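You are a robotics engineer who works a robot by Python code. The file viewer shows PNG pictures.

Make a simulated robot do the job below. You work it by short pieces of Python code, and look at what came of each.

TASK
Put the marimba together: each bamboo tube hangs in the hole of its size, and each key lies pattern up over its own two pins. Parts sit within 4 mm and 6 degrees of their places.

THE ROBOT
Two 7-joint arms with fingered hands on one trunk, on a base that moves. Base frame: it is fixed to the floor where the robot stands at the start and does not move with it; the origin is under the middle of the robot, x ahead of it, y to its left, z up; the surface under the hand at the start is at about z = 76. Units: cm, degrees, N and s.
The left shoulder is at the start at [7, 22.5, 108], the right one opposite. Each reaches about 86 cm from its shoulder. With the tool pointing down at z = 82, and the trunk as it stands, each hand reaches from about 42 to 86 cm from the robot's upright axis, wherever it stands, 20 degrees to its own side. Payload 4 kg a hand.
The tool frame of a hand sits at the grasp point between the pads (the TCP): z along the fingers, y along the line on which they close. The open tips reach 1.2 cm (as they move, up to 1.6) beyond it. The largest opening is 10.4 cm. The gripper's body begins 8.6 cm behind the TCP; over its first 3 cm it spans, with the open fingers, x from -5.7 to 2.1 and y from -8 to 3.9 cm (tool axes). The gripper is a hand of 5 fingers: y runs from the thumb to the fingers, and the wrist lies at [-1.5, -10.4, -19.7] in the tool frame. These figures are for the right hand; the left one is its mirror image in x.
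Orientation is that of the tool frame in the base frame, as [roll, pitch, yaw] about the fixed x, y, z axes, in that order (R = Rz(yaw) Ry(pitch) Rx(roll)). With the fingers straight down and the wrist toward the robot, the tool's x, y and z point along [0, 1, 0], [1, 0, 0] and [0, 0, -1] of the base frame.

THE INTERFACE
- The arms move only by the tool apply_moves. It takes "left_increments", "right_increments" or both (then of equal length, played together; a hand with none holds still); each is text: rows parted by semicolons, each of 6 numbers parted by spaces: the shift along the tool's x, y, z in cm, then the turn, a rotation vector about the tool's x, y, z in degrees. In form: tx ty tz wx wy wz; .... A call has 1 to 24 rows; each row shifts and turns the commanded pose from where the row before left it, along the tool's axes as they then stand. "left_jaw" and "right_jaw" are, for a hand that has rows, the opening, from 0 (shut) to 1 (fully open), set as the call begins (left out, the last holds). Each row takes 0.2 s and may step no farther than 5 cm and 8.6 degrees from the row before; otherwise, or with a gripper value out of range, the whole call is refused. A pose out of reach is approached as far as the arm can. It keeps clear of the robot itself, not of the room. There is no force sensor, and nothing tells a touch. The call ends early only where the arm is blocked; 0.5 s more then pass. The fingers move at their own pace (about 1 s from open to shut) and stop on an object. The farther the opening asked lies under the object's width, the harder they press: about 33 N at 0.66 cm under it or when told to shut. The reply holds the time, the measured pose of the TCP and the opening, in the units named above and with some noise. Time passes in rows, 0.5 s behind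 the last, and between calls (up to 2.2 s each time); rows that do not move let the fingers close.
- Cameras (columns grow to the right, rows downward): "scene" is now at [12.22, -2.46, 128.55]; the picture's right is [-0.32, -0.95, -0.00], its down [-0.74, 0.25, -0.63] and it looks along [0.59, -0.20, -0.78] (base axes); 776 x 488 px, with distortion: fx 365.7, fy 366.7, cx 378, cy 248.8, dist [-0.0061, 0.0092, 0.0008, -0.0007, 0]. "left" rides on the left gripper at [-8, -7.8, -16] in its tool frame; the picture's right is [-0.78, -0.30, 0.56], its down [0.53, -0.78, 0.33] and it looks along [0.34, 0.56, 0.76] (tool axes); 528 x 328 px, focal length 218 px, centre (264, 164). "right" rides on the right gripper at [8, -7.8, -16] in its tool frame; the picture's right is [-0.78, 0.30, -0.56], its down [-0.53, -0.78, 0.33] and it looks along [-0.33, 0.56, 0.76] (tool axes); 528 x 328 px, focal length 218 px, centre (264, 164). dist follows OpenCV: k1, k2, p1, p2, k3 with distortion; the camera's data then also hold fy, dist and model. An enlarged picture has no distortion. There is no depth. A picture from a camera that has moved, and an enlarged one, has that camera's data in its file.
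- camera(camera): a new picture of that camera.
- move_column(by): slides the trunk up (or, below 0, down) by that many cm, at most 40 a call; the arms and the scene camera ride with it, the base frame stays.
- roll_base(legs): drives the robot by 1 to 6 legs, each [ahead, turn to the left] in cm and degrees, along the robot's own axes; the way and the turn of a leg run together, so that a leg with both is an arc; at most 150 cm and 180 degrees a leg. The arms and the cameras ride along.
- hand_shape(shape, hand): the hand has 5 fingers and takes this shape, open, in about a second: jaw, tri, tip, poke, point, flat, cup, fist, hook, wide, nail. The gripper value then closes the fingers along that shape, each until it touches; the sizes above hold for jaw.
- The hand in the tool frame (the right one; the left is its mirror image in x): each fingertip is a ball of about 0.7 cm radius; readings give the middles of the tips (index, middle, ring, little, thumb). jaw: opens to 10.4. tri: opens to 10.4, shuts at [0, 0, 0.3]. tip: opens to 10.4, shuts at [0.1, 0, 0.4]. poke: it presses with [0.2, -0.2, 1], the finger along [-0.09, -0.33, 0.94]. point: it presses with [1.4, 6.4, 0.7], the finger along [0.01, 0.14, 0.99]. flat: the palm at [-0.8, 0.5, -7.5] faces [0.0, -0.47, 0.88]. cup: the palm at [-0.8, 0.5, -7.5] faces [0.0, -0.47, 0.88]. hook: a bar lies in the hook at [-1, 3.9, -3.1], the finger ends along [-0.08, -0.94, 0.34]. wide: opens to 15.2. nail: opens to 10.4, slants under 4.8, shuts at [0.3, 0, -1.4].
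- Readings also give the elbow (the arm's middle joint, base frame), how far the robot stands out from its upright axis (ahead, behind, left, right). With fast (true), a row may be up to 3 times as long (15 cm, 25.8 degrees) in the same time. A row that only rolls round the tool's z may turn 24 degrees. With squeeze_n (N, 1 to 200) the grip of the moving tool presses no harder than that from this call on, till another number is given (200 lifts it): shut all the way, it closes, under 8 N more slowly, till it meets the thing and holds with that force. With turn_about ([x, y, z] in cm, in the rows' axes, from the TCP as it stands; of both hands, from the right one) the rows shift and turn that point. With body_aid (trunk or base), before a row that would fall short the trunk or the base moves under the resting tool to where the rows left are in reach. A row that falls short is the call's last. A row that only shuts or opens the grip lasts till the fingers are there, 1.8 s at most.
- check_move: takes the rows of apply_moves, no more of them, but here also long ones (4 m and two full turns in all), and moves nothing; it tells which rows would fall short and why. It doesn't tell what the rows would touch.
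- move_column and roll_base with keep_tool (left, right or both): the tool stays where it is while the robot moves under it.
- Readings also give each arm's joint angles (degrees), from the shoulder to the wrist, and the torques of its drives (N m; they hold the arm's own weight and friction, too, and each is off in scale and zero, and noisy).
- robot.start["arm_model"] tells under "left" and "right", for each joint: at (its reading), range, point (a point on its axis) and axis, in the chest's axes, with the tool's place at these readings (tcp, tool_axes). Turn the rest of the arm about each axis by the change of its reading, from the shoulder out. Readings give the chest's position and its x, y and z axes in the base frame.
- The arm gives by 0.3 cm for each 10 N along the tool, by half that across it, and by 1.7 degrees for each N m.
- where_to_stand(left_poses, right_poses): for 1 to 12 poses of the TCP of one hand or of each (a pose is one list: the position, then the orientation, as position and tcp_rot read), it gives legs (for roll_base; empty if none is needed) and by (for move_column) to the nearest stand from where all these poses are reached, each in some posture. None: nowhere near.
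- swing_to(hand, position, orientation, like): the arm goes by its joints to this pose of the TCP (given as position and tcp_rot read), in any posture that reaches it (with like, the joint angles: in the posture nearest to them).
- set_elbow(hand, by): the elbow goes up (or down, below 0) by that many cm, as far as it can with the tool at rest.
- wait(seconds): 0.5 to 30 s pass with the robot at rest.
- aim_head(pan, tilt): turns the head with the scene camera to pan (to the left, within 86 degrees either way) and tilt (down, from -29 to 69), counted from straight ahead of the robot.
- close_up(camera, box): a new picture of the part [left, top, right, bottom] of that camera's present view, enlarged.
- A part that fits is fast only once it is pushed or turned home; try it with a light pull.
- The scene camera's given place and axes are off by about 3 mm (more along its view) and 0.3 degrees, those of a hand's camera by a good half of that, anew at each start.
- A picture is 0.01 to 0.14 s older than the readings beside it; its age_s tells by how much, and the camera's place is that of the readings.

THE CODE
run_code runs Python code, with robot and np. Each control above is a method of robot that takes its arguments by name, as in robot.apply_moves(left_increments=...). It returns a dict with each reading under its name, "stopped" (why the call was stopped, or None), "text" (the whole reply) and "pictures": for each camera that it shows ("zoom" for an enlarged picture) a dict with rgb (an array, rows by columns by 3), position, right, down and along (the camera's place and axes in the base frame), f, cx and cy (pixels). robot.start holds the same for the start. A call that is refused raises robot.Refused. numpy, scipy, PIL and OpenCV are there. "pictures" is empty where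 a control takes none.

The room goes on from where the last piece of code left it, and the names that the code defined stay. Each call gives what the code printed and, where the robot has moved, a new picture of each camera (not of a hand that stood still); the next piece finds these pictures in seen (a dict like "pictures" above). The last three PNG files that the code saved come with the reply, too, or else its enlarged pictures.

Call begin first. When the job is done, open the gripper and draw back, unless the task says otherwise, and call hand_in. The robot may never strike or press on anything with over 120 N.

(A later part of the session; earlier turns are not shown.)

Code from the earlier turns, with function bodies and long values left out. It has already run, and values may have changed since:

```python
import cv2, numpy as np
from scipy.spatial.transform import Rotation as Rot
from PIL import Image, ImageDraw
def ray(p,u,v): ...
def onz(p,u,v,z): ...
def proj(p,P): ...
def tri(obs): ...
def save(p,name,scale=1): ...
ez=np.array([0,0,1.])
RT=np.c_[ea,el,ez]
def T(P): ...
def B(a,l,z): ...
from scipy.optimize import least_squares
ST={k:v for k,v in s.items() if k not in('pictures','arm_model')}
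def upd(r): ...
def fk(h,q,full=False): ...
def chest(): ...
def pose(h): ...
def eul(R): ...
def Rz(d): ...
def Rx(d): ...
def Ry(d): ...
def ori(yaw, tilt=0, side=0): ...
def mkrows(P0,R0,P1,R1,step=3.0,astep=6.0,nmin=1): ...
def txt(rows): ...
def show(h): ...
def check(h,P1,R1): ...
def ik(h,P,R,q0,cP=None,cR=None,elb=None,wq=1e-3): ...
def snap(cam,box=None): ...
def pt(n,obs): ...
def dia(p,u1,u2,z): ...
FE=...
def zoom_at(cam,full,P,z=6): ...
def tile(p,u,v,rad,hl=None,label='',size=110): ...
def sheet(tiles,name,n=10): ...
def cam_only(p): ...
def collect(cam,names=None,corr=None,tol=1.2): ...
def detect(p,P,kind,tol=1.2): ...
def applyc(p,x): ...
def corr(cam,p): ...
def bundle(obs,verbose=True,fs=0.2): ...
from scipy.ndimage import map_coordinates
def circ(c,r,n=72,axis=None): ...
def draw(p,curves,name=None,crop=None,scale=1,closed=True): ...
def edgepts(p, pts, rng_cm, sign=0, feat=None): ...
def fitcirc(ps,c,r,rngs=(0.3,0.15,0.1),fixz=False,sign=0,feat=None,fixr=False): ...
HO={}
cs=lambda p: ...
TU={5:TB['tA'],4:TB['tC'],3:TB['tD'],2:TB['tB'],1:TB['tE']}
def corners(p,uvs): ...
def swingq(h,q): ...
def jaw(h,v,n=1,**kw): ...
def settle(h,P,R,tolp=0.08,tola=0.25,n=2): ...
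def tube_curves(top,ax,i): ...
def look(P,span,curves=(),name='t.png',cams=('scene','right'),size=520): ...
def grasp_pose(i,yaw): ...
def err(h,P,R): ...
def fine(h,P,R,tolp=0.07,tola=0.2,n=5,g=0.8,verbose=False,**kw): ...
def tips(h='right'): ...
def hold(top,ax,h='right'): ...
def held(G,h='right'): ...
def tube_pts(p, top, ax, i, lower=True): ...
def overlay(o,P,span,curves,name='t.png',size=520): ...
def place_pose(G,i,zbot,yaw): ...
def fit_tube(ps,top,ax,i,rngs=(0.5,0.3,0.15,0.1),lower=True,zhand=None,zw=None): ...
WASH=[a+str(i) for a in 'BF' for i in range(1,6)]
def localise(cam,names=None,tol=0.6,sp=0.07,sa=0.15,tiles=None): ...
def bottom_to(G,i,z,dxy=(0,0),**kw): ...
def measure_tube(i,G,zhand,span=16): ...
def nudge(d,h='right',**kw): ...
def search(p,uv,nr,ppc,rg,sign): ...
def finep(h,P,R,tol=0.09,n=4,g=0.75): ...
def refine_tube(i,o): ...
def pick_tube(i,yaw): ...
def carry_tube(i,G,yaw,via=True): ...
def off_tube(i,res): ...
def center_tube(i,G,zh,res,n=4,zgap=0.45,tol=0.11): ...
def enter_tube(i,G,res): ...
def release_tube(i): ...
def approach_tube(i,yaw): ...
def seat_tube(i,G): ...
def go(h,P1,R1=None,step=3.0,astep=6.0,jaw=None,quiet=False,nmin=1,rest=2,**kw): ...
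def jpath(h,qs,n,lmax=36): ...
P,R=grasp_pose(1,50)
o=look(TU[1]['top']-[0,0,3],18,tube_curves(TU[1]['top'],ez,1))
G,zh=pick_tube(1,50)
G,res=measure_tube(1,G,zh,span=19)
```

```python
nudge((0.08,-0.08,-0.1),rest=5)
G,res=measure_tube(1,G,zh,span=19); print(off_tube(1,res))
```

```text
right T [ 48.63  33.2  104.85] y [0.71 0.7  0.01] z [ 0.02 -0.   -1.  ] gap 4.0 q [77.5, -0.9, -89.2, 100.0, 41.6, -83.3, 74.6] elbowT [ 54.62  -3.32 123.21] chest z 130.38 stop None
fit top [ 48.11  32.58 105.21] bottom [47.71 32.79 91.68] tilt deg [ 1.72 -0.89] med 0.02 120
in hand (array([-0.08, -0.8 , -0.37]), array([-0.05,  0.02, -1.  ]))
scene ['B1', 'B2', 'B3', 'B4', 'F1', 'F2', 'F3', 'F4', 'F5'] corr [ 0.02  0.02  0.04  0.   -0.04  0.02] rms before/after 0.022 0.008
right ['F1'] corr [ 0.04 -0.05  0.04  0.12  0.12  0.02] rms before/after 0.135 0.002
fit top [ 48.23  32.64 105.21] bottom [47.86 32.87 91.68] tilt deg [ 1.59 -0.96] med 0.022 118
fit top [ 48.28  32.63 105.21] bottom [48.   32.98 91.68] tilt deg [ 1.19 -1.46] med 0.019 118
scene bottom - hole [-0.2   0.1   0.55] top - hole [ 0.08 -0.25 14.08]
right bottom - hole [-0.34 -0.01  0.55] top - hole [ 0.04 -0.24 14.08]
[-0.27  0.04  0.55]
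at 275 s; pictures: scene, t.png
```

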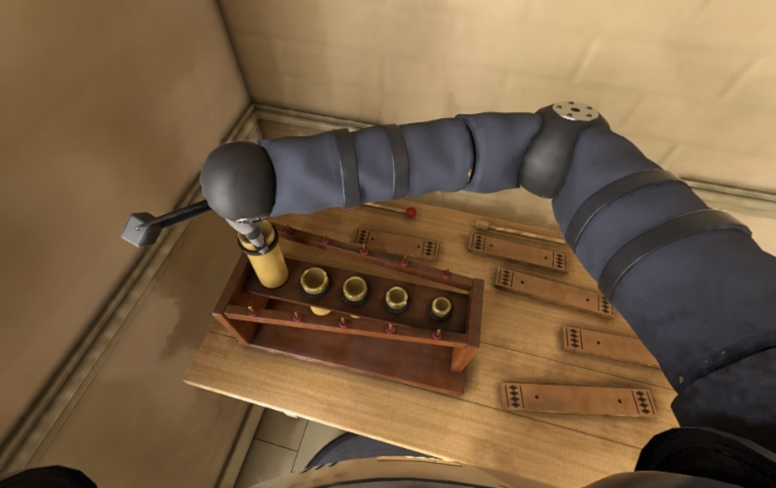

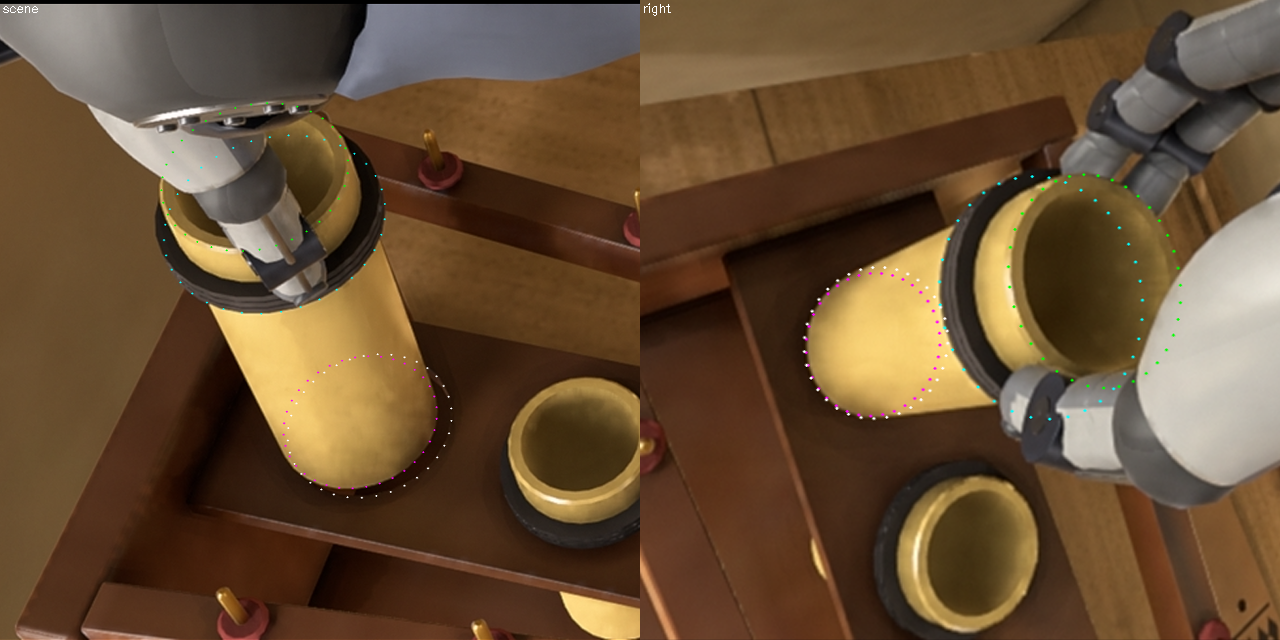

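```python
nudge((0.2,-0.04,-0.15),rest=3)
G,res=measure_tube(1,G,zh,span=19); d=off_tube(1,res); print(d)
if np.linalg.norm(d[:2])<0.17: enter_tube(1,G,res)
```

```text
right T [ 48.74  33.16 104.55] y [0.71 0.7  0.01] z [ 0.02 -0.   -1.  ] gap 4.0 q [77.3, -0.6, -89.3, 100.0, 41.4, -83.0, 74.5] elbowT [ 54.6   -3.39 123.25] chest z 130.38 stop None
fit top [ 48.55  32.6  104.92] bottom [48.13 32.81 91.39] tilt deg [ 1.79 -0.87] med 0.022 113
in hand (array([-0.27, -0.52, -0.37]), array([-0.05,  0.02, -1.  ]))
scene ['B1', 'B2', 'B3', 'B4', 'F1', 'F2', 'F3', 'F4', 'F5'] corr [ 0.02  0.03  0.03  0.01 -0.03  0.02] rms before/after 0.023 0.008
right ['F1'] corr [-0.01  0.01 -0.01 -0.03 -0.02 -0.01] rms before/after 0.032 0.000
fit top [ 48.53  32.58 104.92] bottom [48.1  32.77 91.39] tilt deg [ 1.82 -0.82] med 0.018 111
fit top [ 48.51  32.62 104.92] bottom [48.16 33.05 91.39] tilt deg [ 1.49 -1.82] med 0.021 105
scene bottom - hole [-0.04  0.17  0.26] top - hole [ 0.31 -0.26 13.79]
right bottom - hole [-0.1  -0.11  0.26] top - hole [ 0.33 -0.3  13.79]
[-0.07  0.03  0.26]
right T [ 48.7   33.04 102.97] y [0.71 0.7  0.01] z [ 0.02 -0.   -1.  ] gap 4.0 q [75.8, -0.5, -90.6, 99.3, 39.7, -81.8, 74.7] elbowT [ 54.48  -3.76 122.22] chest z 130.38 stop None
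4.0 [[0.8, 2.27, 0.38], [-0.79, 2.35, 0.46], [-2.5, -0.47, -6.54], [-3.68, -0.56, -7.08], [-0.01, -3.39, 0.29]]
at 278 s; pictures: scene, right, t.png
```

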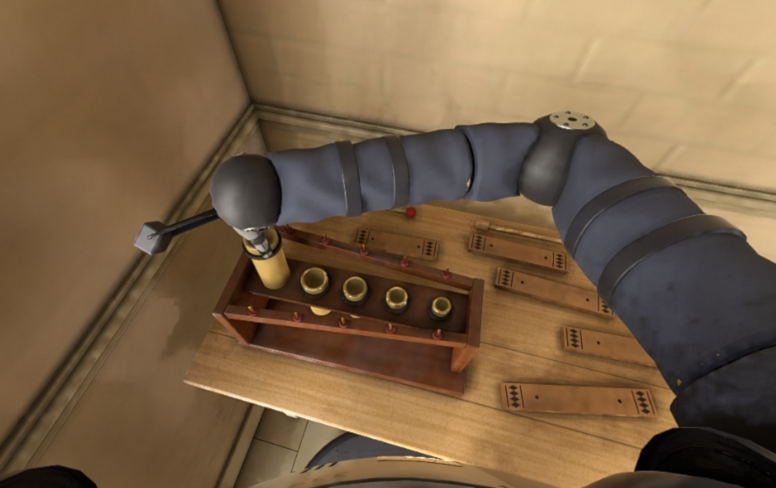

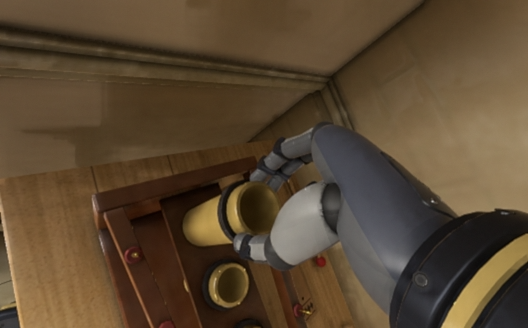

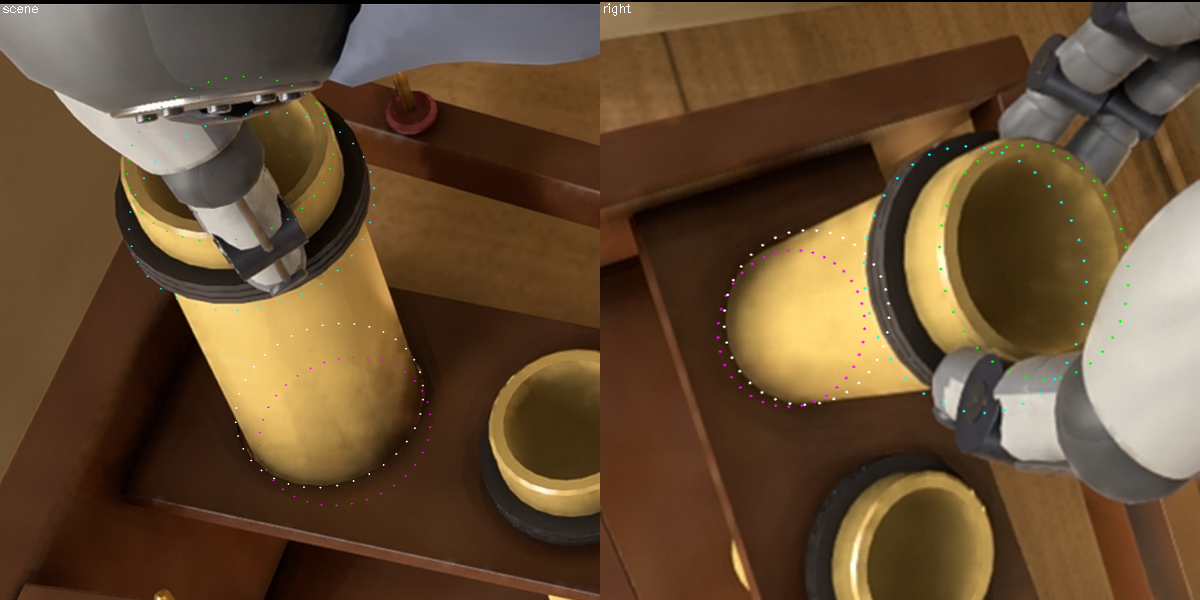

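```python
G=(np.array([-0.15,-0.45,-0.37]),G[1])
top,ax=held(G); tg=HO[1][0].copy(); tg[2]=99; go('right',pose('right')[0]+tg-top,step=0.8)
if seat_tube(1,G): release_tube(1)
```

```text
right T [48.39 33.21 98.78] y [0.71 0.7  0.01] z [ 0.02 -0.   -1.  ] gap 4.0 q [72.5, -1.0, -94.5, 97.1, 35.6, -78.5, 76.4] elbowT [ 54.03  -3.52 120.43] chest z 130.08 stop None
top - hole [-0.03  0.01  2.37] 4.0 [[0.81, 2.32, 0.38], [-0.9, 2.26, 0.38], [-2.5, -0.47, -6.54], [-3.68, -0.56, -7.08], [-0.01, -3.34, 0.3]]
5.84
right T [48.47 33.49 96.2 ] y [0.71 0.7  0.01] z [ 0.02 -0.   -1.  ] gap 5.84 q [69.7, -1.3, -96.2, 94.9, 32.7, -76.4, 76.7] elbowT [ 53.4   -3.65 118.61] chest z 130.07 stop None
right T [ 48.37  33.35 103.21] y [0.71 0.7  0.01] z [ 0.02 -0.   -1.  ] gap 5.84 q [76.3, -1.2, -90.7, 99.1, 40.1, -82.0, 75.2] elbowT [ 54.71  -3.33 122.1 ] chest z 130.29 stop None
at 287 s; pictures: scene, right, t.png
```

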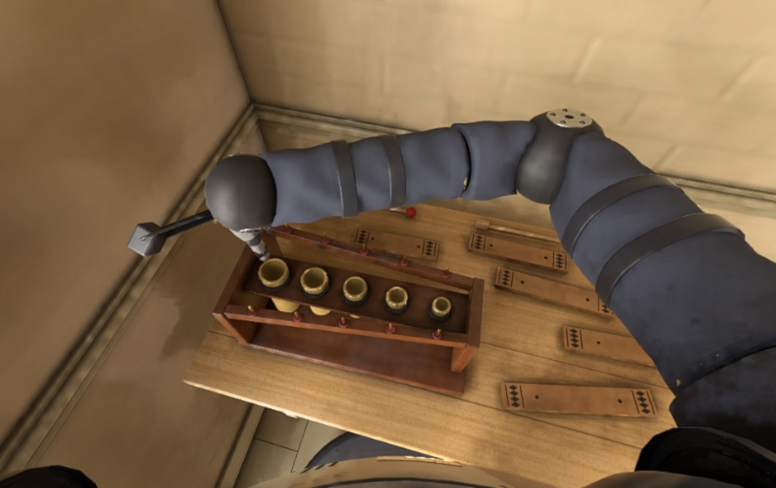

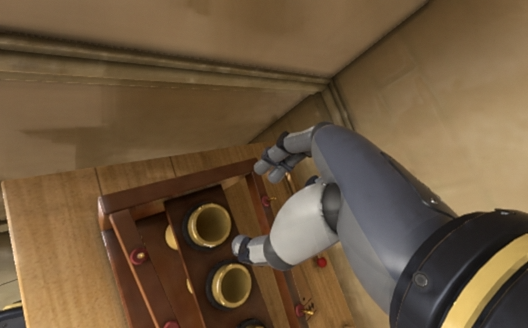

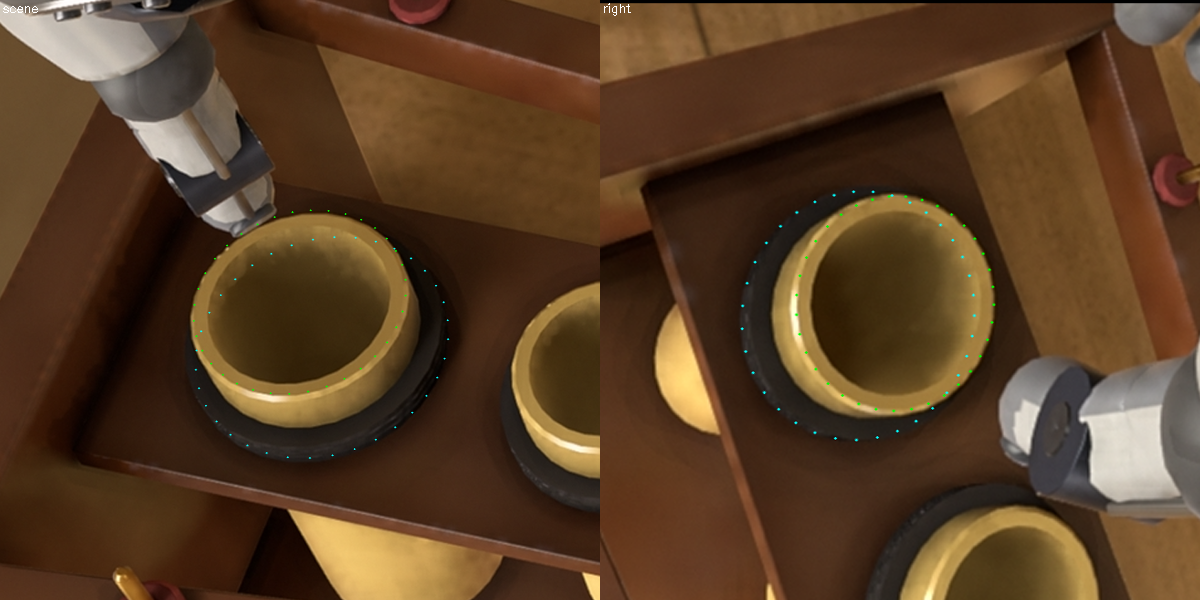

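```python
KW={1:4.8,2:4.6,3:4.4,4:4.2,5:4.0}
def key_frame(i):
    a_,b_=FE['k%da'%i],FE['k%db'%i]; x=(a_-b_)*[1,1,0]; x/=np.linalg.norm(x); c=(a_+b_)/2; c[2]=77.52
    return c,np.c_[x,np.cross(ez,x),ez]     # x toward the left-hand hole (the hand camera's side)
KS={i:np.linalg.norm(FE['B%d'%i]-FE['F%d'%i]) for i in range(1,6)}
def key_grasp(i,tilt=0,dz=0):
    c,Rk=key_frame(i); xt=T(Rk[:,0]); yaw=np.degrees(np.arctan2(xt[1],xt[0]))-90
    P=c.copy(); P[2]=77.25+dz; return P,ori(yaw,tilt),yaw
P,R,yaw=key_grasp(5,2.5); print(T(P),yaw,(RT.T@R)[:,2])
go('right',B(58,22,107),ori(30),jaw=6.0/10.4)
go('right',P+[0,0,24],R)
q,e,pts=ik('right',P,R,ST['right_joint angles']); print(q,e,T(pts[3]),T(pts[5]))
P0,R0=pose('right'); W=P0+R0@[-1.49,-10.44,-19.73]; Cm=P0+R0@[8,-7.8,-16]
F=snap('scene'); p=corr('scene',zoom_at('scene',F,(W+Cm)/2-[0,0,2],z=2.6))
v=W-p['position']; cub=Cm-R0@np.array([-0.33,0.56,0.76])*1.6; v2=cub-p['position']
draw(p,[circ(W,3.6,60,v),np.array([Cm,cub]),circ(cub,2.6,40,v2)],'t.png',scale=1.5)
p=corr('scene',zoom_at('scene',F,FE['F4'])); 
draw(p,[np.array([FE[n]+[0,0,z] for n in('F3','F4','F5') for z in (0.16,1.6,2.1)])],'t2.png',scale=1.5);
```

```text
[69.52 15.3  77.25] 3.1761850232660436 [-0.04 -0.   -1.  ]
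right T [ 58.22  22.01 106.79] y [ 0.86  0.5  -0.01] z [-0.01 -0.   -1.  ] gap 6.02 q [79.4, 19.2, -85.1, 109.6, 45.4, -86.0, 76.9] elbowT [ 57.69 -14.43 124.23] chest z 130.15 stop None
right T [ 69.56  15.04 101.78] y [ 1.    0.06 -0.05] z [-0.05  0.   -1.  ] gap 6.02 q [75.0, 24.8, -85.1, 95.6, 42.0, -86.7, 85.9] elbowT [ 56.94 -17.93 122.24] chest z 130.21 stop None
[ 55.17  13.8  -95.43  64.98  24.11 -60.21  92.18] 0.00018474130899848843 [ 52.03 -13.22 111.52] [60.04 13.28 97.42]
at 290 s; pictures: scene, right, t.png, t2.png
```

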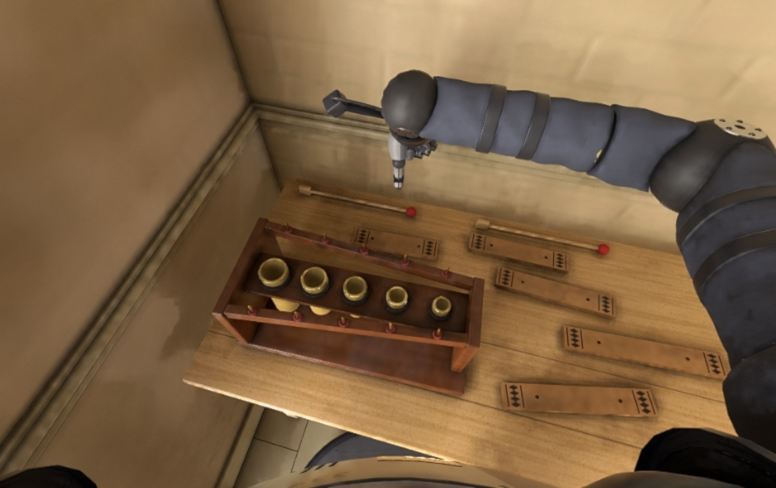

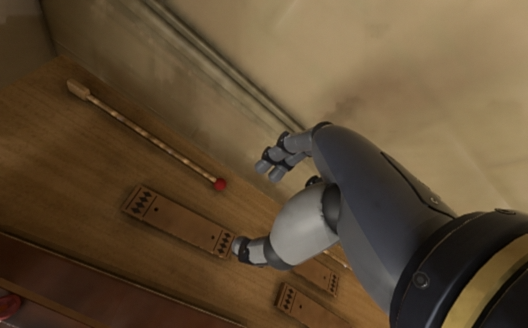

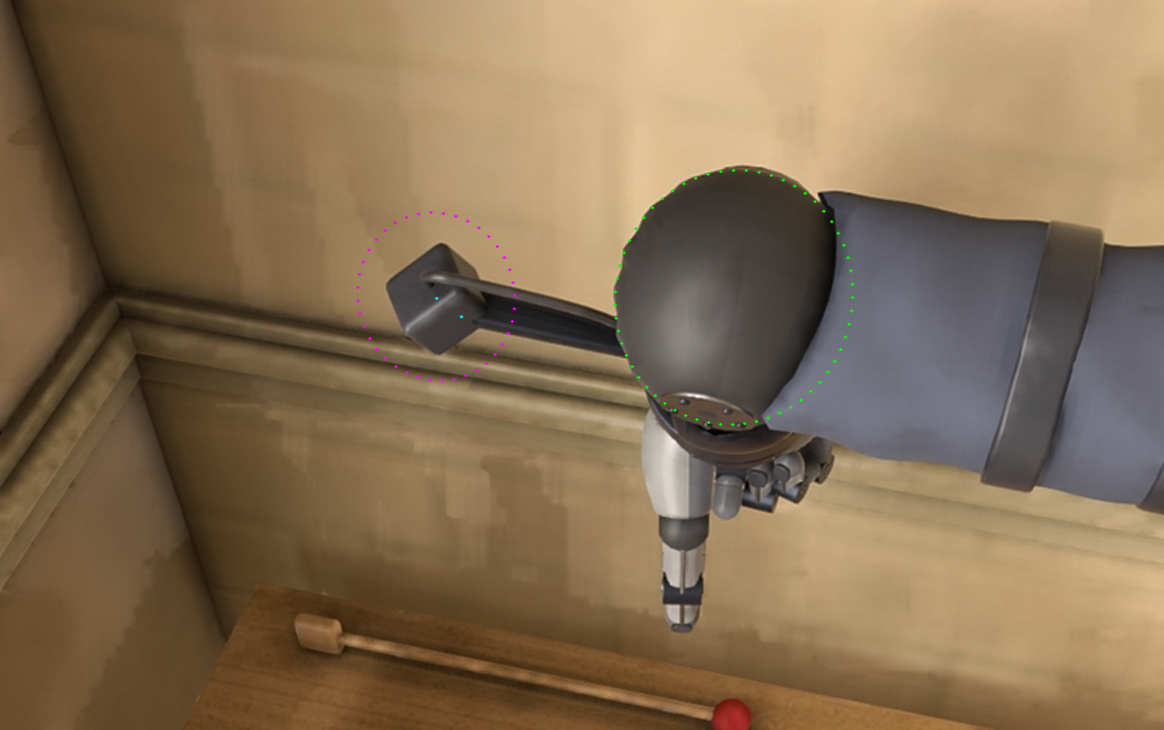

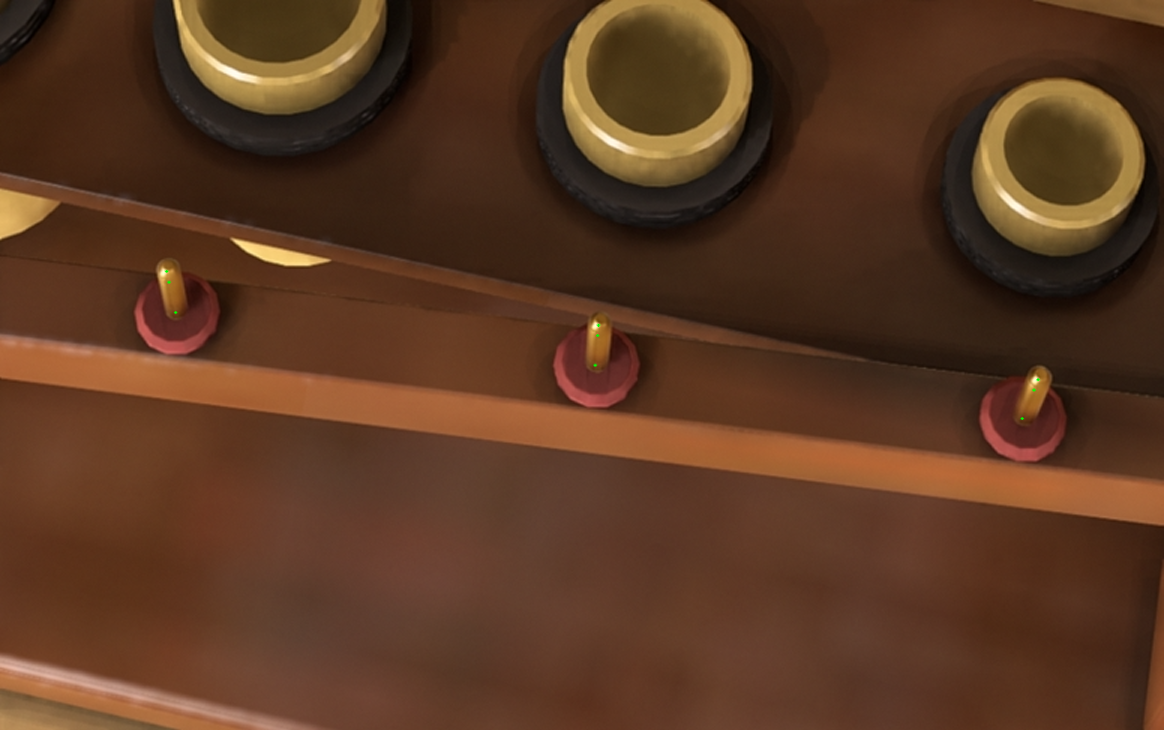

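```python
def rectify(p,c,Rk,xr,yr,ppc=40):
    xs=np.arange(xr[0],xr[1],1/ppc)+0.5/ppc; ys=np.arange(yr[1],yr[0],-1/ppc)-0.5/ppc
    X,Y=np.meshgrid(xs,ys); Pw=c+X.reshape(-1,1)*Rk[:,0]+Y.reshape(-1,1)*Rk[:,1]
    uv=proj(p,Pw).reshape(X.shape+(2,)).astype(np.float32)-0.5
    return cv2.remap(p['rgb'],uv[...,0],uv[...,1],cv2.INTER_CUBIC),xs,ys
F=snap('scene'); lc=localise('scene',names=list(FE)); rows=[]; KG={}
for i in range(1,6):
    c,Rk=key_frame(i); L=KS[i]/0.55
    p=applyc(corr('scene',zoom_at('scene',F,c,z=776/(L*6.6+20))),lc)
    im,xs,ys=rectify(p,c,Rk,(-16.5,16.5),(-3.2,3.2))
    g=cv2.GaussianBlur(im[...,0].astype(np.float32),(0,0),1); bg=np.median(g[100:156,500:820])
    m=cv2.morphologyEx((g<0.6*bg).astype(np.uint8),cv2.MORPH_OPEN,np.ones((15,15),np.uint8))
    n,lab,st,ce=cv2.connectedComponentsWithStats(m)
    print(i,'L',round(L,2),[(round(xs[0]+a/40,2),round(ys[0]-b/40,2)) for (a,b),s_ in zip(ce[1:],st[1:]) if s_[4]<1500])
    im=im.copy()
    for x in (-L/2,L/2): cv2.line(im,(int((x+16.5)*40),0),(int((x+16.5)*40),25),(0,255,0),1)
    for y in (-KW[i]/2,KW[i]/2):
        for x in (-4,0,4): cv2.line(im,(int((x+16.5)*40),int((3.2-y)*40)),(int((x+17.2)*40),int((3.2-y)*40)),(0,255,0),1)
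    rows.append(im)
Image.fromarray(np.vstack(rows)).save('t.png')
```

```text
scene ['k1a', 'k1b', 'k2a', 'k2b', 'k3a', 'k3b', 'k4a', 'k4b', 'k5a', 'k5b', 'B2', 'B3', 'B4', 'B5', 'F1', 'F2', 'F3', 'F4', 'F5'] corr [-0.03 -0.02  0.04 -0.04  0.01 -0.02] rms before/after 0.023 0.007
1 L 30.08 [(np.float64(12.92), np.float64(1.44)), (np.float64(-13.1), np.float64(1.42)), (np.float64(12.93), np.float64(0.44)), (np.float64(-13.1), np.float64(0.41)), (np.float64(-8.33), np.float64(-0.04)), (np.float64(8.24), np.float64(-0.03)), (np.float64(12.93), np.float64(-0.56)), (np.float64(-13.1), np.float64(-0.58)), (np.float64(12.93), np.float64(-1.56)), (np.float64(-13.1), np.float64(-1.58))]
2 L 27.56 [(np.float64(-11.83), np.float64(1.46)), (np.float64(11.7), np.float64(1.48)), (np.float64(-11.82), np.float64(0.47)), (np.float64(11.7), np.float64(0.48)), (np.float64(-7.63), np.float64(-0.01)), (np.float64(7.55), np.float64(-0.01)), (np.float64(-11.82), np.float64(-0.53)), (np.float64(11.7), np.float64(-0.52)), (np.float64(-11.82), np.float64(-1.53)), (np.float64(11.7), np.float64(-1.52)), (np.float64(-10.03), np.float64(-2.6))]
3 L 25.08 [(np.float64(-10.35), np.float64(3.08)), (np.float64(-8.66), np.float64(3.1)), (np.float64(6.14), np.float64(3.1)), (np.float64(10.48), np.float64(1.44)), (np.float64(-10.54), np.float64(1.41)), (np.float64(10.48), np.float64(0.44)), (np.float64(-10.54), np.float64(0.41)), (np.float64(6.9), np.float64(-0.02)), (np.float64(-6.9), np.float64(-0.05)), (np.float64(10.49), np.float64(-0.55)), (np.float64(-10.54), np.float64(-0.59)), (np.float64(10.49), np.float64(-1.56)), (np.float64(-10.54), np.float64(-1.59))]
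4 L 22.58 [(np.float64(4.52), np.float64(3.1)), (np.float64(9.26), np.float64(1.49)), (np.float64(-9.26), np.float64(1.46)), (np.float64(9.26), np.float64(0.5)), (np.float64(-9.26), np.float64(0.46)), (np.float64(-6.19), np.float64(-0.01)), (np.float64(6.22), np.float64(0.01)), (np.float64(9.26), np.float64(-0.5)), (np.float64(-9.26), np.float64(-0.54)), (np.float64(9.26), np.float64(-1.5)), (np.float64(-9.25), np.float64(-1.54))]
5 L 20.05 [(np.float64(14.94), np.float64(2.93)), (np.float64(8.0), np.float64(1.49)), (np.float64(-8.02), np.float64(1.47)), (np.float64(7.99), np.float64(0.5)), (np.float64(-8.02), np.float64(0.48)), (np.float64(5.51), np.float64(0.02)), (np.float64(-5.54), np.float64(0.02)), (np.float64(8.0), np.float64(-0.51)), (np.float64(-8.02), np.float64(-0.52)), (np.float64(8.0), np.float64(-1.51)), (np.float64(-8.02), np.float64(-1.52))]
at 290 s; pictures: t.png
```

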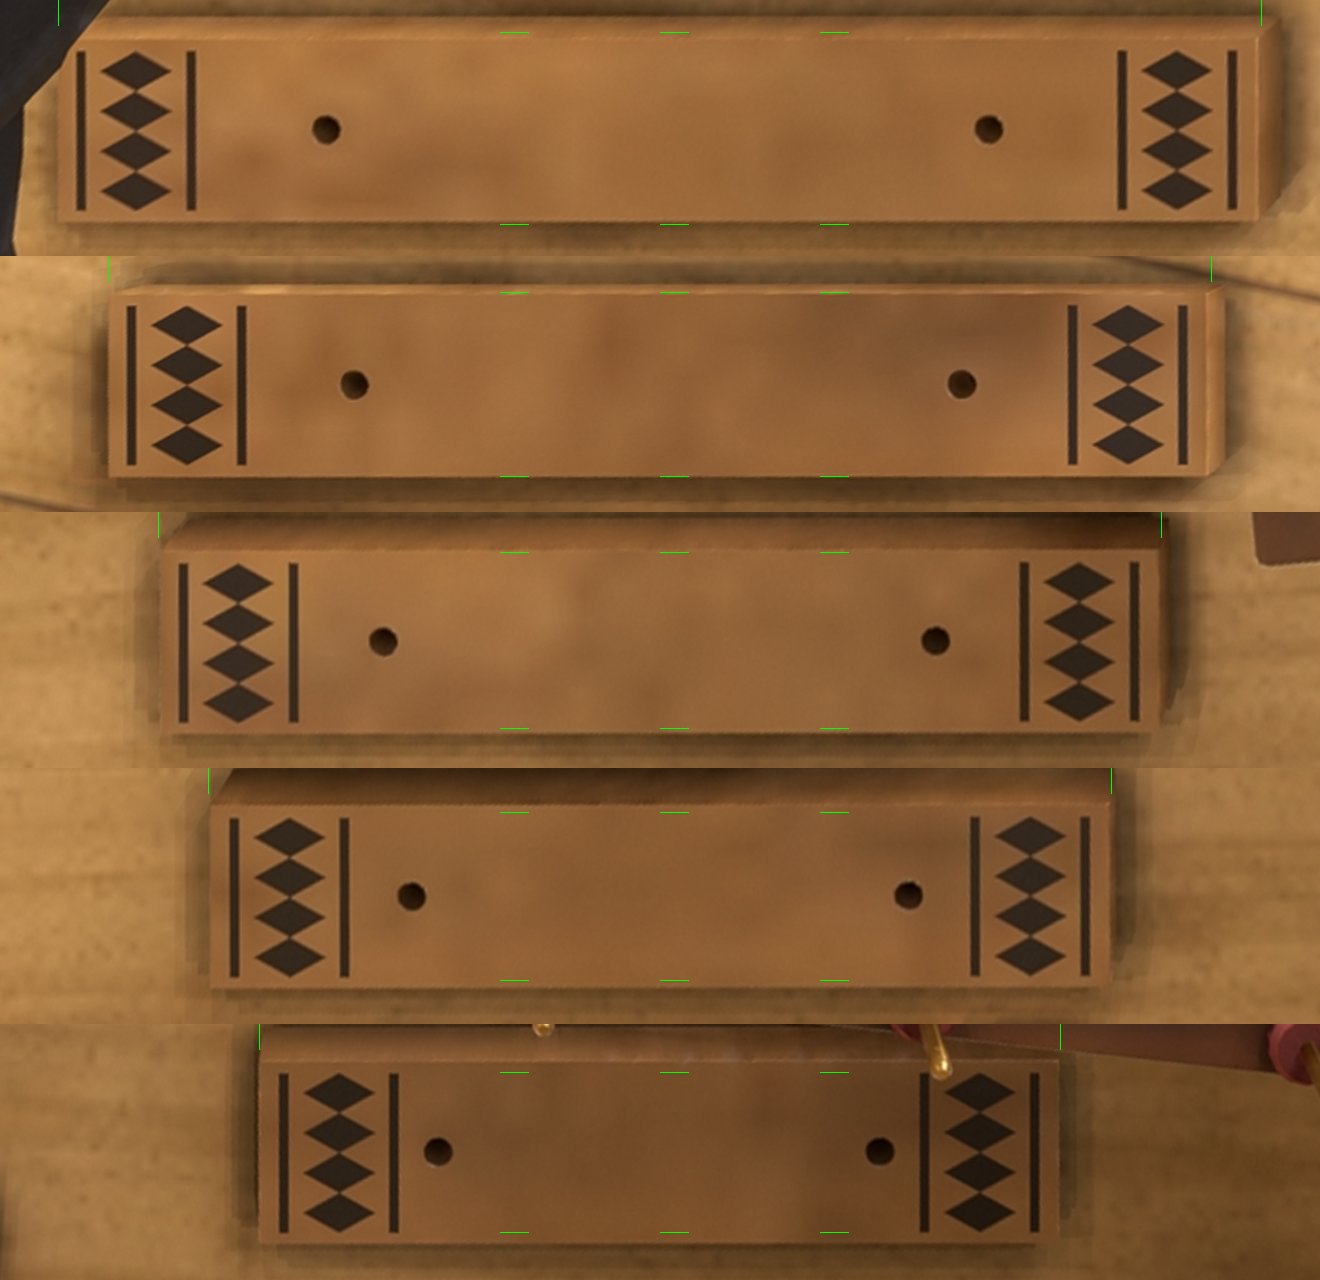

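```python
KL={i:KS[i]/0.55 for i in KS}
def key_model(i):
    L=KL[i]; pts=[];nrm=[];kind=[]
    def add(p,n,k): pts.append([p[0],p[1],0]); nrm.append([n[0],n[1],0]); kind.append(k)
    for s_ in(1,-1):
        for t in np.linspace(0,2*np.pi,16,endpoint=False): add((s_*KS[i]/2+0.35*np.cos(t),0.35*np.sin(t)),(np.cos(t),np.sin(t)),0)
        for y in(-1.5,-.5,.5,1.5):
            for sx in(1,-1):
                for sy in(1,-1):
                    n=np.array([sx*0.5,sy*0.9]); n=n/np.linalg.norm(n)
                    for t in(0.35,0.65): add((s_*(L/2-2.02)+sx*0.9*t,y+sy*0.5*(1-t)),n,1)
        for xx in(L/2-0.64,L/2-3.4):
            for y in np.linspace(-1.7,1.7,6):
                for sx in(1,-1): add((s_*xx+sx*0.125,y),(sx,0),1)
    return np.array(pts),np.array(nrm),np.array(kind)
def key_edges(i,p,c,Rk):
    v=Rk.T@(p['position']-c); xs=np.arange(-KL[i]/2+0.5,KL[i]/2-0.4,0.25); P=[];N=[]
    for sy in(1,-1):
        z=-1.47 if sy*v[1]>2.3 else -0.03
        P.append(np.c_[xs,np.full_like(xs,sy*2.28),np.full_like(xs,z)]); N.append(np.tile([0,sy,0.],(len(xs),1)))
    return np.vstack(P),np.vstack(N)
def samp(im,S): return np.stack([map_coordinates(im[...,k],[S[...,1]-.5,S[...,0]-.5],order=1,mode='nearest') for k in range(3)],-1)
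def keylike(c): return (c[...,0]>1.3*c[...,1])&(c[...,0]<1.75*c[...,1])&(c[...,1]>1.35*c[...,2])
def key_obs(i,p,c,Rk,rg):
    if '_b' not in p: p['_b']=cv2.GaussianBlur(p['rgb'].astype(np.float32),(0,0),1.0)
    im=p['_b']; H,W=im.shape[:2]
    pm,nm,kd=key_model(i); pe,ne=key_edges(i,p,c,Rk)
    loc=np.vstack([pm,pe]); nl=np.vstack([nm,ne]); kd=np.r_[kd,np.full(len(pe),2)]
    Pw=c+loc@Rk.T; dep=(Pw-p['position'])@p['along']; ppc=p['f']/np.maximum(dep,1)
    uv=proj(p,Pw); tg=proj(p,Pw+0.05*np.cross(nl,ez)@Rk.T)-uv; nr=np.c_[tg[:,1],-tg[:,0]]; nr/=np.linalg.norm(nr,axis=1)[:,None]
    nr*=np.sign((nr*(proj(p,Pw+0.05*nl@Rk.T)-uv)).sum(1))[:,None]
    s_=np.linspace(-1,1,61)[None,:]*(np.where(kd==2,rg,min(rg,0.3))*ppc)[:,None]
    val=samp(im,uv[:,None,:]+s_[...,None]*nr[:,None,:]); g=np.gradient(np.log(val+8),axis=1)/(s_[:,1]-s_[:,0])[:,None,None]
    sc=np.where((kd==2)[:,None],np.linalg.norm(g,axis=2),g[...,0]*1.7)
    # sub-pixel position from the linear gradient
    gl=np.gradient(val,axis=1); scl=np.where((kd==2)[:,None],np.linalg.norm(gl,axis=2),gl[...,0]); j=scl.argmax(1); ar=np.arange(len(j))
    e=uv+s_[ar,j][:,None]*nr
    side=np.where(kd==2,-1,1)[:,None]; cin=samp(im,e+side*nr*(0.13*ppc)[:,None]); cout=samp(im,e-side*nr*(0.1*ppc)[:,None])
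    ok=(dep>3)&(j>0)&(j<60)&(uv[:,0]>4)&(uv[:,0]<W-4)&(uv[:,1]>4)&(uv[:,1]<H-4)&keylike(cin)&(sc[ar,j]>0.02)
    ok&=np.where(kd==2,cout[:,0]>1.12*cout[:,2],cout[:,0]<0.75*cin[:,0])
    return loc[ok],e[ok],nr[ok],ppc[ok],kd[ok]
def fit_key(i,ps,c,Rk,rngs=(0.5,0.3,0.15,0.1),sig=(1,1,0.05,1.5,1.5,5),quiet=False):
    x=np.zeros(6); sig=np.array(sig,float)
    def un(y): return c+Rk@y[:3],Rk@Rot.from_rotvec(np.radians(y[3:])).as_matrix()
    for rg in rngs:
        c1,R1=un(x); E=[(p,)+key_obs(i,p,c1,R1,rg) for p in ps]; E=[a for a in E if len(a[1])>1]
        fs=max(0.02,rg/5)
        def rr(y):
            c1,R1=un(y); return np.concatenate([((proj(p,c1+loc@R1.T)-e)*nr).sum(1)/ppc for p,loc,e,nr,ppc,kd in E])
        def f(y):
            r_=rr(y); return np.r_[np.sign(r_)*fs*np.sqrt(np.log1p((r_/fs)**2)),y/sig*0.08]
        x=least_squares(f,x).x
    c1,R1=un(x); r_=rr(x)
    if not quiet: print('key fit d',x,'med %.3f'%np.median(np.abs(r_)),'n',[(int((a[5]<2).sum()),int((a[5]==2).sum())) for a in E])
    return c1,R1
def key_curves(i,c,Rk):
    L=KL[i]; pm,_,_=key_model(i); xs=np.arange(-L/2,L/2,0.5)
    e=np.vstack([np.c_[xs,0*xs+y,0*xs+z] for y in(2.3,-2.3) for z in(0,)])
    return [c+pm@Rk.T,c+e@Rk.T]
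def segd(P,A,Bb):
    t=np.clip((P-A)@(Bb-A)/((Bb-A)@(Bb-A)),0,1); return np.linalg.norm(P-A-t[:,None]*(Bb-A),axis=1)
OBST=np.vstack([[FE[n]+[0,0,z] for n in WASH for z in(0,1,2.1)],[B(55.5+(l+1.3)*0.0555,l,93.7) for l in np.arange(-3.3,40,1)]])
def clear(q=None,pts=None,P=None,R=None):
    if pts is None:
        c,C=chest(); _,_,pts=fk('right',ST['right_joint angles'],True); pts=c+pts@C.T; P,R=pose('right')
    W=P+R@[-1.49,-10.44,-19.73]; cub=P+R@[8.5,-8.7,-17.2]
    print('clearance forearm/wrist %.1f camera %.1f'%(segd(OBST,W,pts[3]).min()-3.9,segd(OBST,cub,P+R@[1,-6,-14]).min()-2.0))
c,Rk=key_frame(5); P,R,yaw=key_grasp(5,2.7)
go('right',P+[0,0,12],R,jaw=6.2/10.4)
upd(robot.set_elbow(hand='right',by=8)); show('right'); clear()
q,e,pts=ik('right',P,R,ST['right_joint angles']); print(q,e,T(pts[3])); clear(pts=pts,P=P,R=R)
print(check('right',P,R))
```

```text
right T [69.41 15.62 88.8 ] y [ 1.    0.06 -0.04] z [-0.04 -0.01 -1.  ] gap 6.19 q [64.7, 20.6, -92.0, 84.2, 31.5, -74.8, 89.9] elbowT [ 55.12 -16.05 116.63] chest z 130.22 stop None
right T [69.38 15.66 88.76] y [ 1.    0.06 -0.04] z [-0.04 -0.01 -1.  ] gap 6.19 q [80.5, 16.8, -115.5, 84.1, 44.1, -64.5, 103.9] elbowT [ 57.64 -13.31 124.3 ] chest z 130.19 stop None
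clearance forearm/wrist 10.2 camera 8.9
[  67.59   10.36 -118.84   65.31   37.05  -53.36  105.84] 0.00010112723559250173 [ 54.71 -10.4  116.82]
clearance forearm/wrist 1.4 camera 2.5
every row is in reach
right fingertips at the last pose, as now bent (base frame): [[74.7, -6.8, 76.9], [74.3, -8.5, 76.9], [69.8, -9.1, 83.1], [69.4, -10.1, 83.7], [67.2, -5.8, 77.3]]
at 293 s; pictures: scene, right
```

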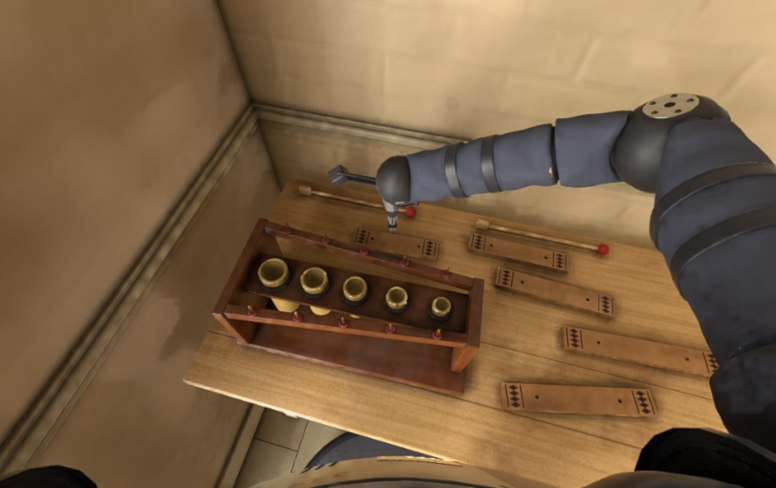

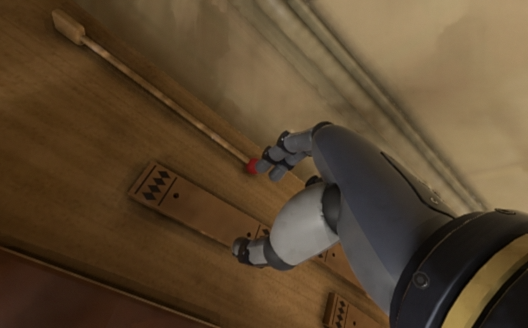

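```python
def key_views(i,c,Rk,cams=('scene','right'),loc=False):
    out={}
    for cam in cams:
        F=snap(cam); Fc=corr(cam,F); ps=[]
        L=KL[i]; xs=[L/2-3.2,L/4-3.5] if cam=='right' else ([L/4,-L/4] if L>21 else [0])
        for x in xs:
            Pm=c+Rk[:,0]*x; d=(Pm-F['position'])@F['along']; z=float(np.clip(F['rgb'].shape[0]/((10 if cam=='right' else L/len(xs)+4)*F['f']/d),1.2,6))
            p=zoom_at(cam,Fc,Pm,z)
            if p is not None: ps.append(corr(cam,p))
        if loc:
            lc=localise(cam); ps=[applyc(p,lc) for p in ps]
        out[cam]=ps
    return out
def key_show(i,o,c,Rk,extra=(),name='t.png'):
    ims=[]
    for cam in o:
        row=[cv2.resize(draw(p,key_curves(i,c,Rk)+list(extra),scale=1.5),(776,487),interpolation=cv2.INTER_AREA) for p in o[cam]]
        ims+=row
    sheet(ims,name,2)
go('right',P+[0,0,3],R,step=1.5); finep('right',P+[0,0,3],R); clear()
o=key_views(5,c,Rk)
for ps in(o['scene'],o['right'],o['scene']+o['right']): c1,R1=fit_key(5,ps,c,Rk,rngs=(0.3,0.15,0.1))
key_show(5,o,c1,R1)
```

```text
right T [69.43 15.19 80.21] y [ 1.    0.05 -0.05] z [-0.05  0.   -1.  ] gap 6.19 q [70.8, 13.0, -117.4, 71.6, 38.0, -57.0, 105.7] elbowT [ 55.69 -11.62 118.4 ] chest z 130.19 stop None
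finep 3 (array([ 0.1 ,  0.04, -0.02]), array([ 0.21, -0.09, -0.28]))
clearance forearm/wrist 3.1 camera 4.0
key fit d [-0.04 -0.07  0.   -0.05 -0.44  0.33] med 0.013 n [(144, 113)]
key fit d [ 0.02 -0.01 -0.02 -0.59  0.44 -0.11] med 0.006 n [(72, 85), (61, 87)]
key fit d [-0.   -0.01  0.02  0.03  0.59 -0.07] med 0.016 n [(144, 117), (72, 85), (61, 85)]
at 297 s; pictures: scene, right, t.png
```

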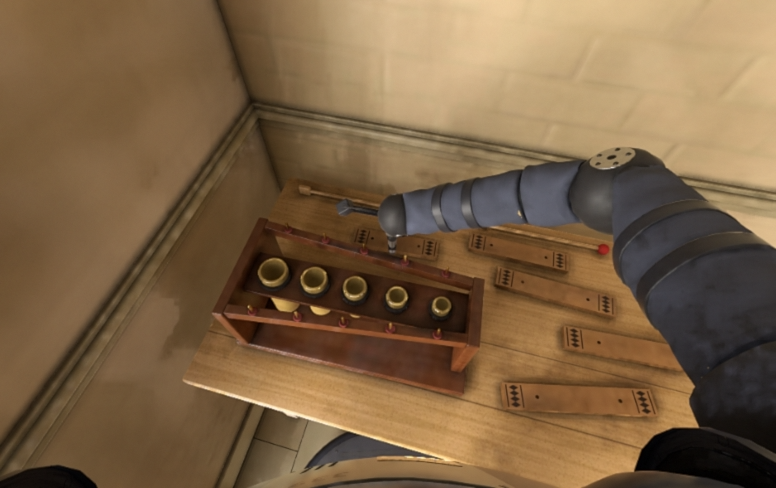

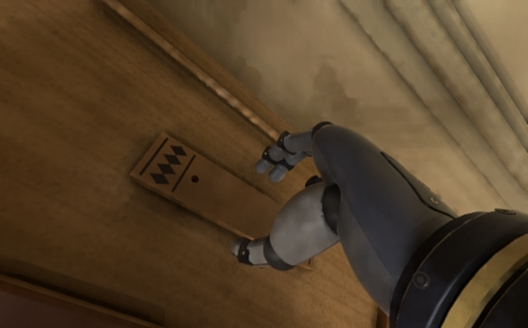

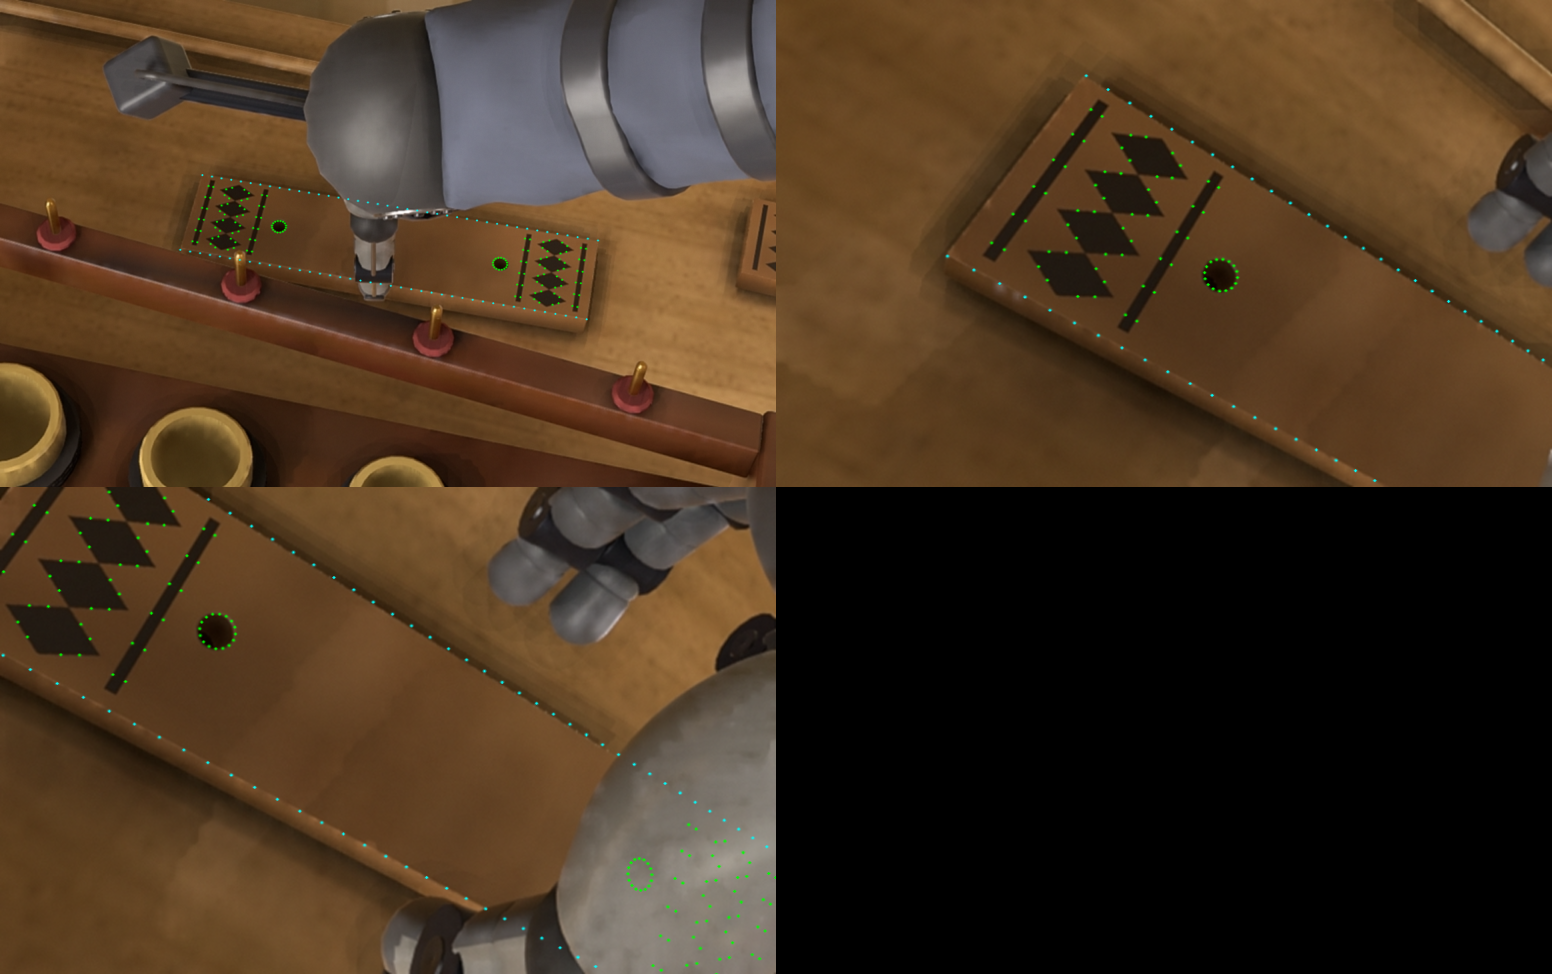

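```python
def khold(c,Rk): P0,R0=pose('right'); return R0.T@(c-P0),R0.T@Rk
def kheld(H): P0,R0=pose('right'); return P0+R0@H[0],R0@H[1]
def kprint(H):
    Rn=np.diag([1,-1,-1.]); print('in hand pos',H[0],'rot',np.degrees(Rot.from_matrix(Rn.T@H[1]).as_rotvec()),'gap',ST['right_finger_gap'])
r=go('right',P+[0,0,0.5],R,step=0.7); finep('right',P,R); clear(); print(T(tips()[[0,1,4]]))
jaw('right',0,1,squeeze_n=16); jaw('right',0,3); print(ST['right_finger_gap'],ST['right_fingertips'])
H=khold(c,Rk); kprint(H)
nudge((0.3,0,3),step=0.7,rest=4)
o=key_views(5,*kheld(H)); c1,R1=fit_key(5,o['scene']+o['right'],*kheld(H),sig=(1,1,0.3,3,3,5)); H=khold(c1,R1); kprint(H)
key_show(5,o,c1,R1)
```

```text
right T [69.18 15.3  77.77] y [ 1.    0.06 -0.05] z [-0.05 -0.   -1.  ] gap 6.19 q [68.5, 11.0, -118.7, 67.5, 37.0, -54.4, 106.2] elbowT [ 55.16 -10.79 116.86] chest z 130.04 stop None
finep 3 (array([0.03, 0.02, 0.07]), array([-0.09, -0.21,  0.12]))
clearance forearm/wrist 1.4 camera 2.4
[[73.16 16.32 76.79]
 [73.4  14.68 76.78]
 [65.64 15.15 77.17]]
3.98 [[0.93, 2.72, 0.41], [-0.94, 2.69, 0.43], [-2.46, -0.48, -6.54], [-3.65, -0.6, -6.97], [0.0, -2.89, 0.34]]
in hand pos [ 0.09 -0.14 -0.14] rot [-2.4   0.1  -0.03] gap 3.98
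right T [69.83 15.27 79.99] y [ 1.    0.06 -0.05] z [-0.05 -0.   -1.  ] gap 3.94 q [69.3, 12.9, -115.4, 69.9, 37.3, -56.7, 103.4] elbowT [ 55.69 -11.75 117.92] chest z 130.28 stop None
key fit d [-0.01 -0.02  0.11  0.26  0.89  0.5 ] med 0.011 n [(110, 88), (72, 80), (67, 70)]
in hand pos [ 0.08 -0.12 -0.25] rot [-2.14  1.    0.45] gap 3.94
at 307 s; pictures: scene, right, t.png
```

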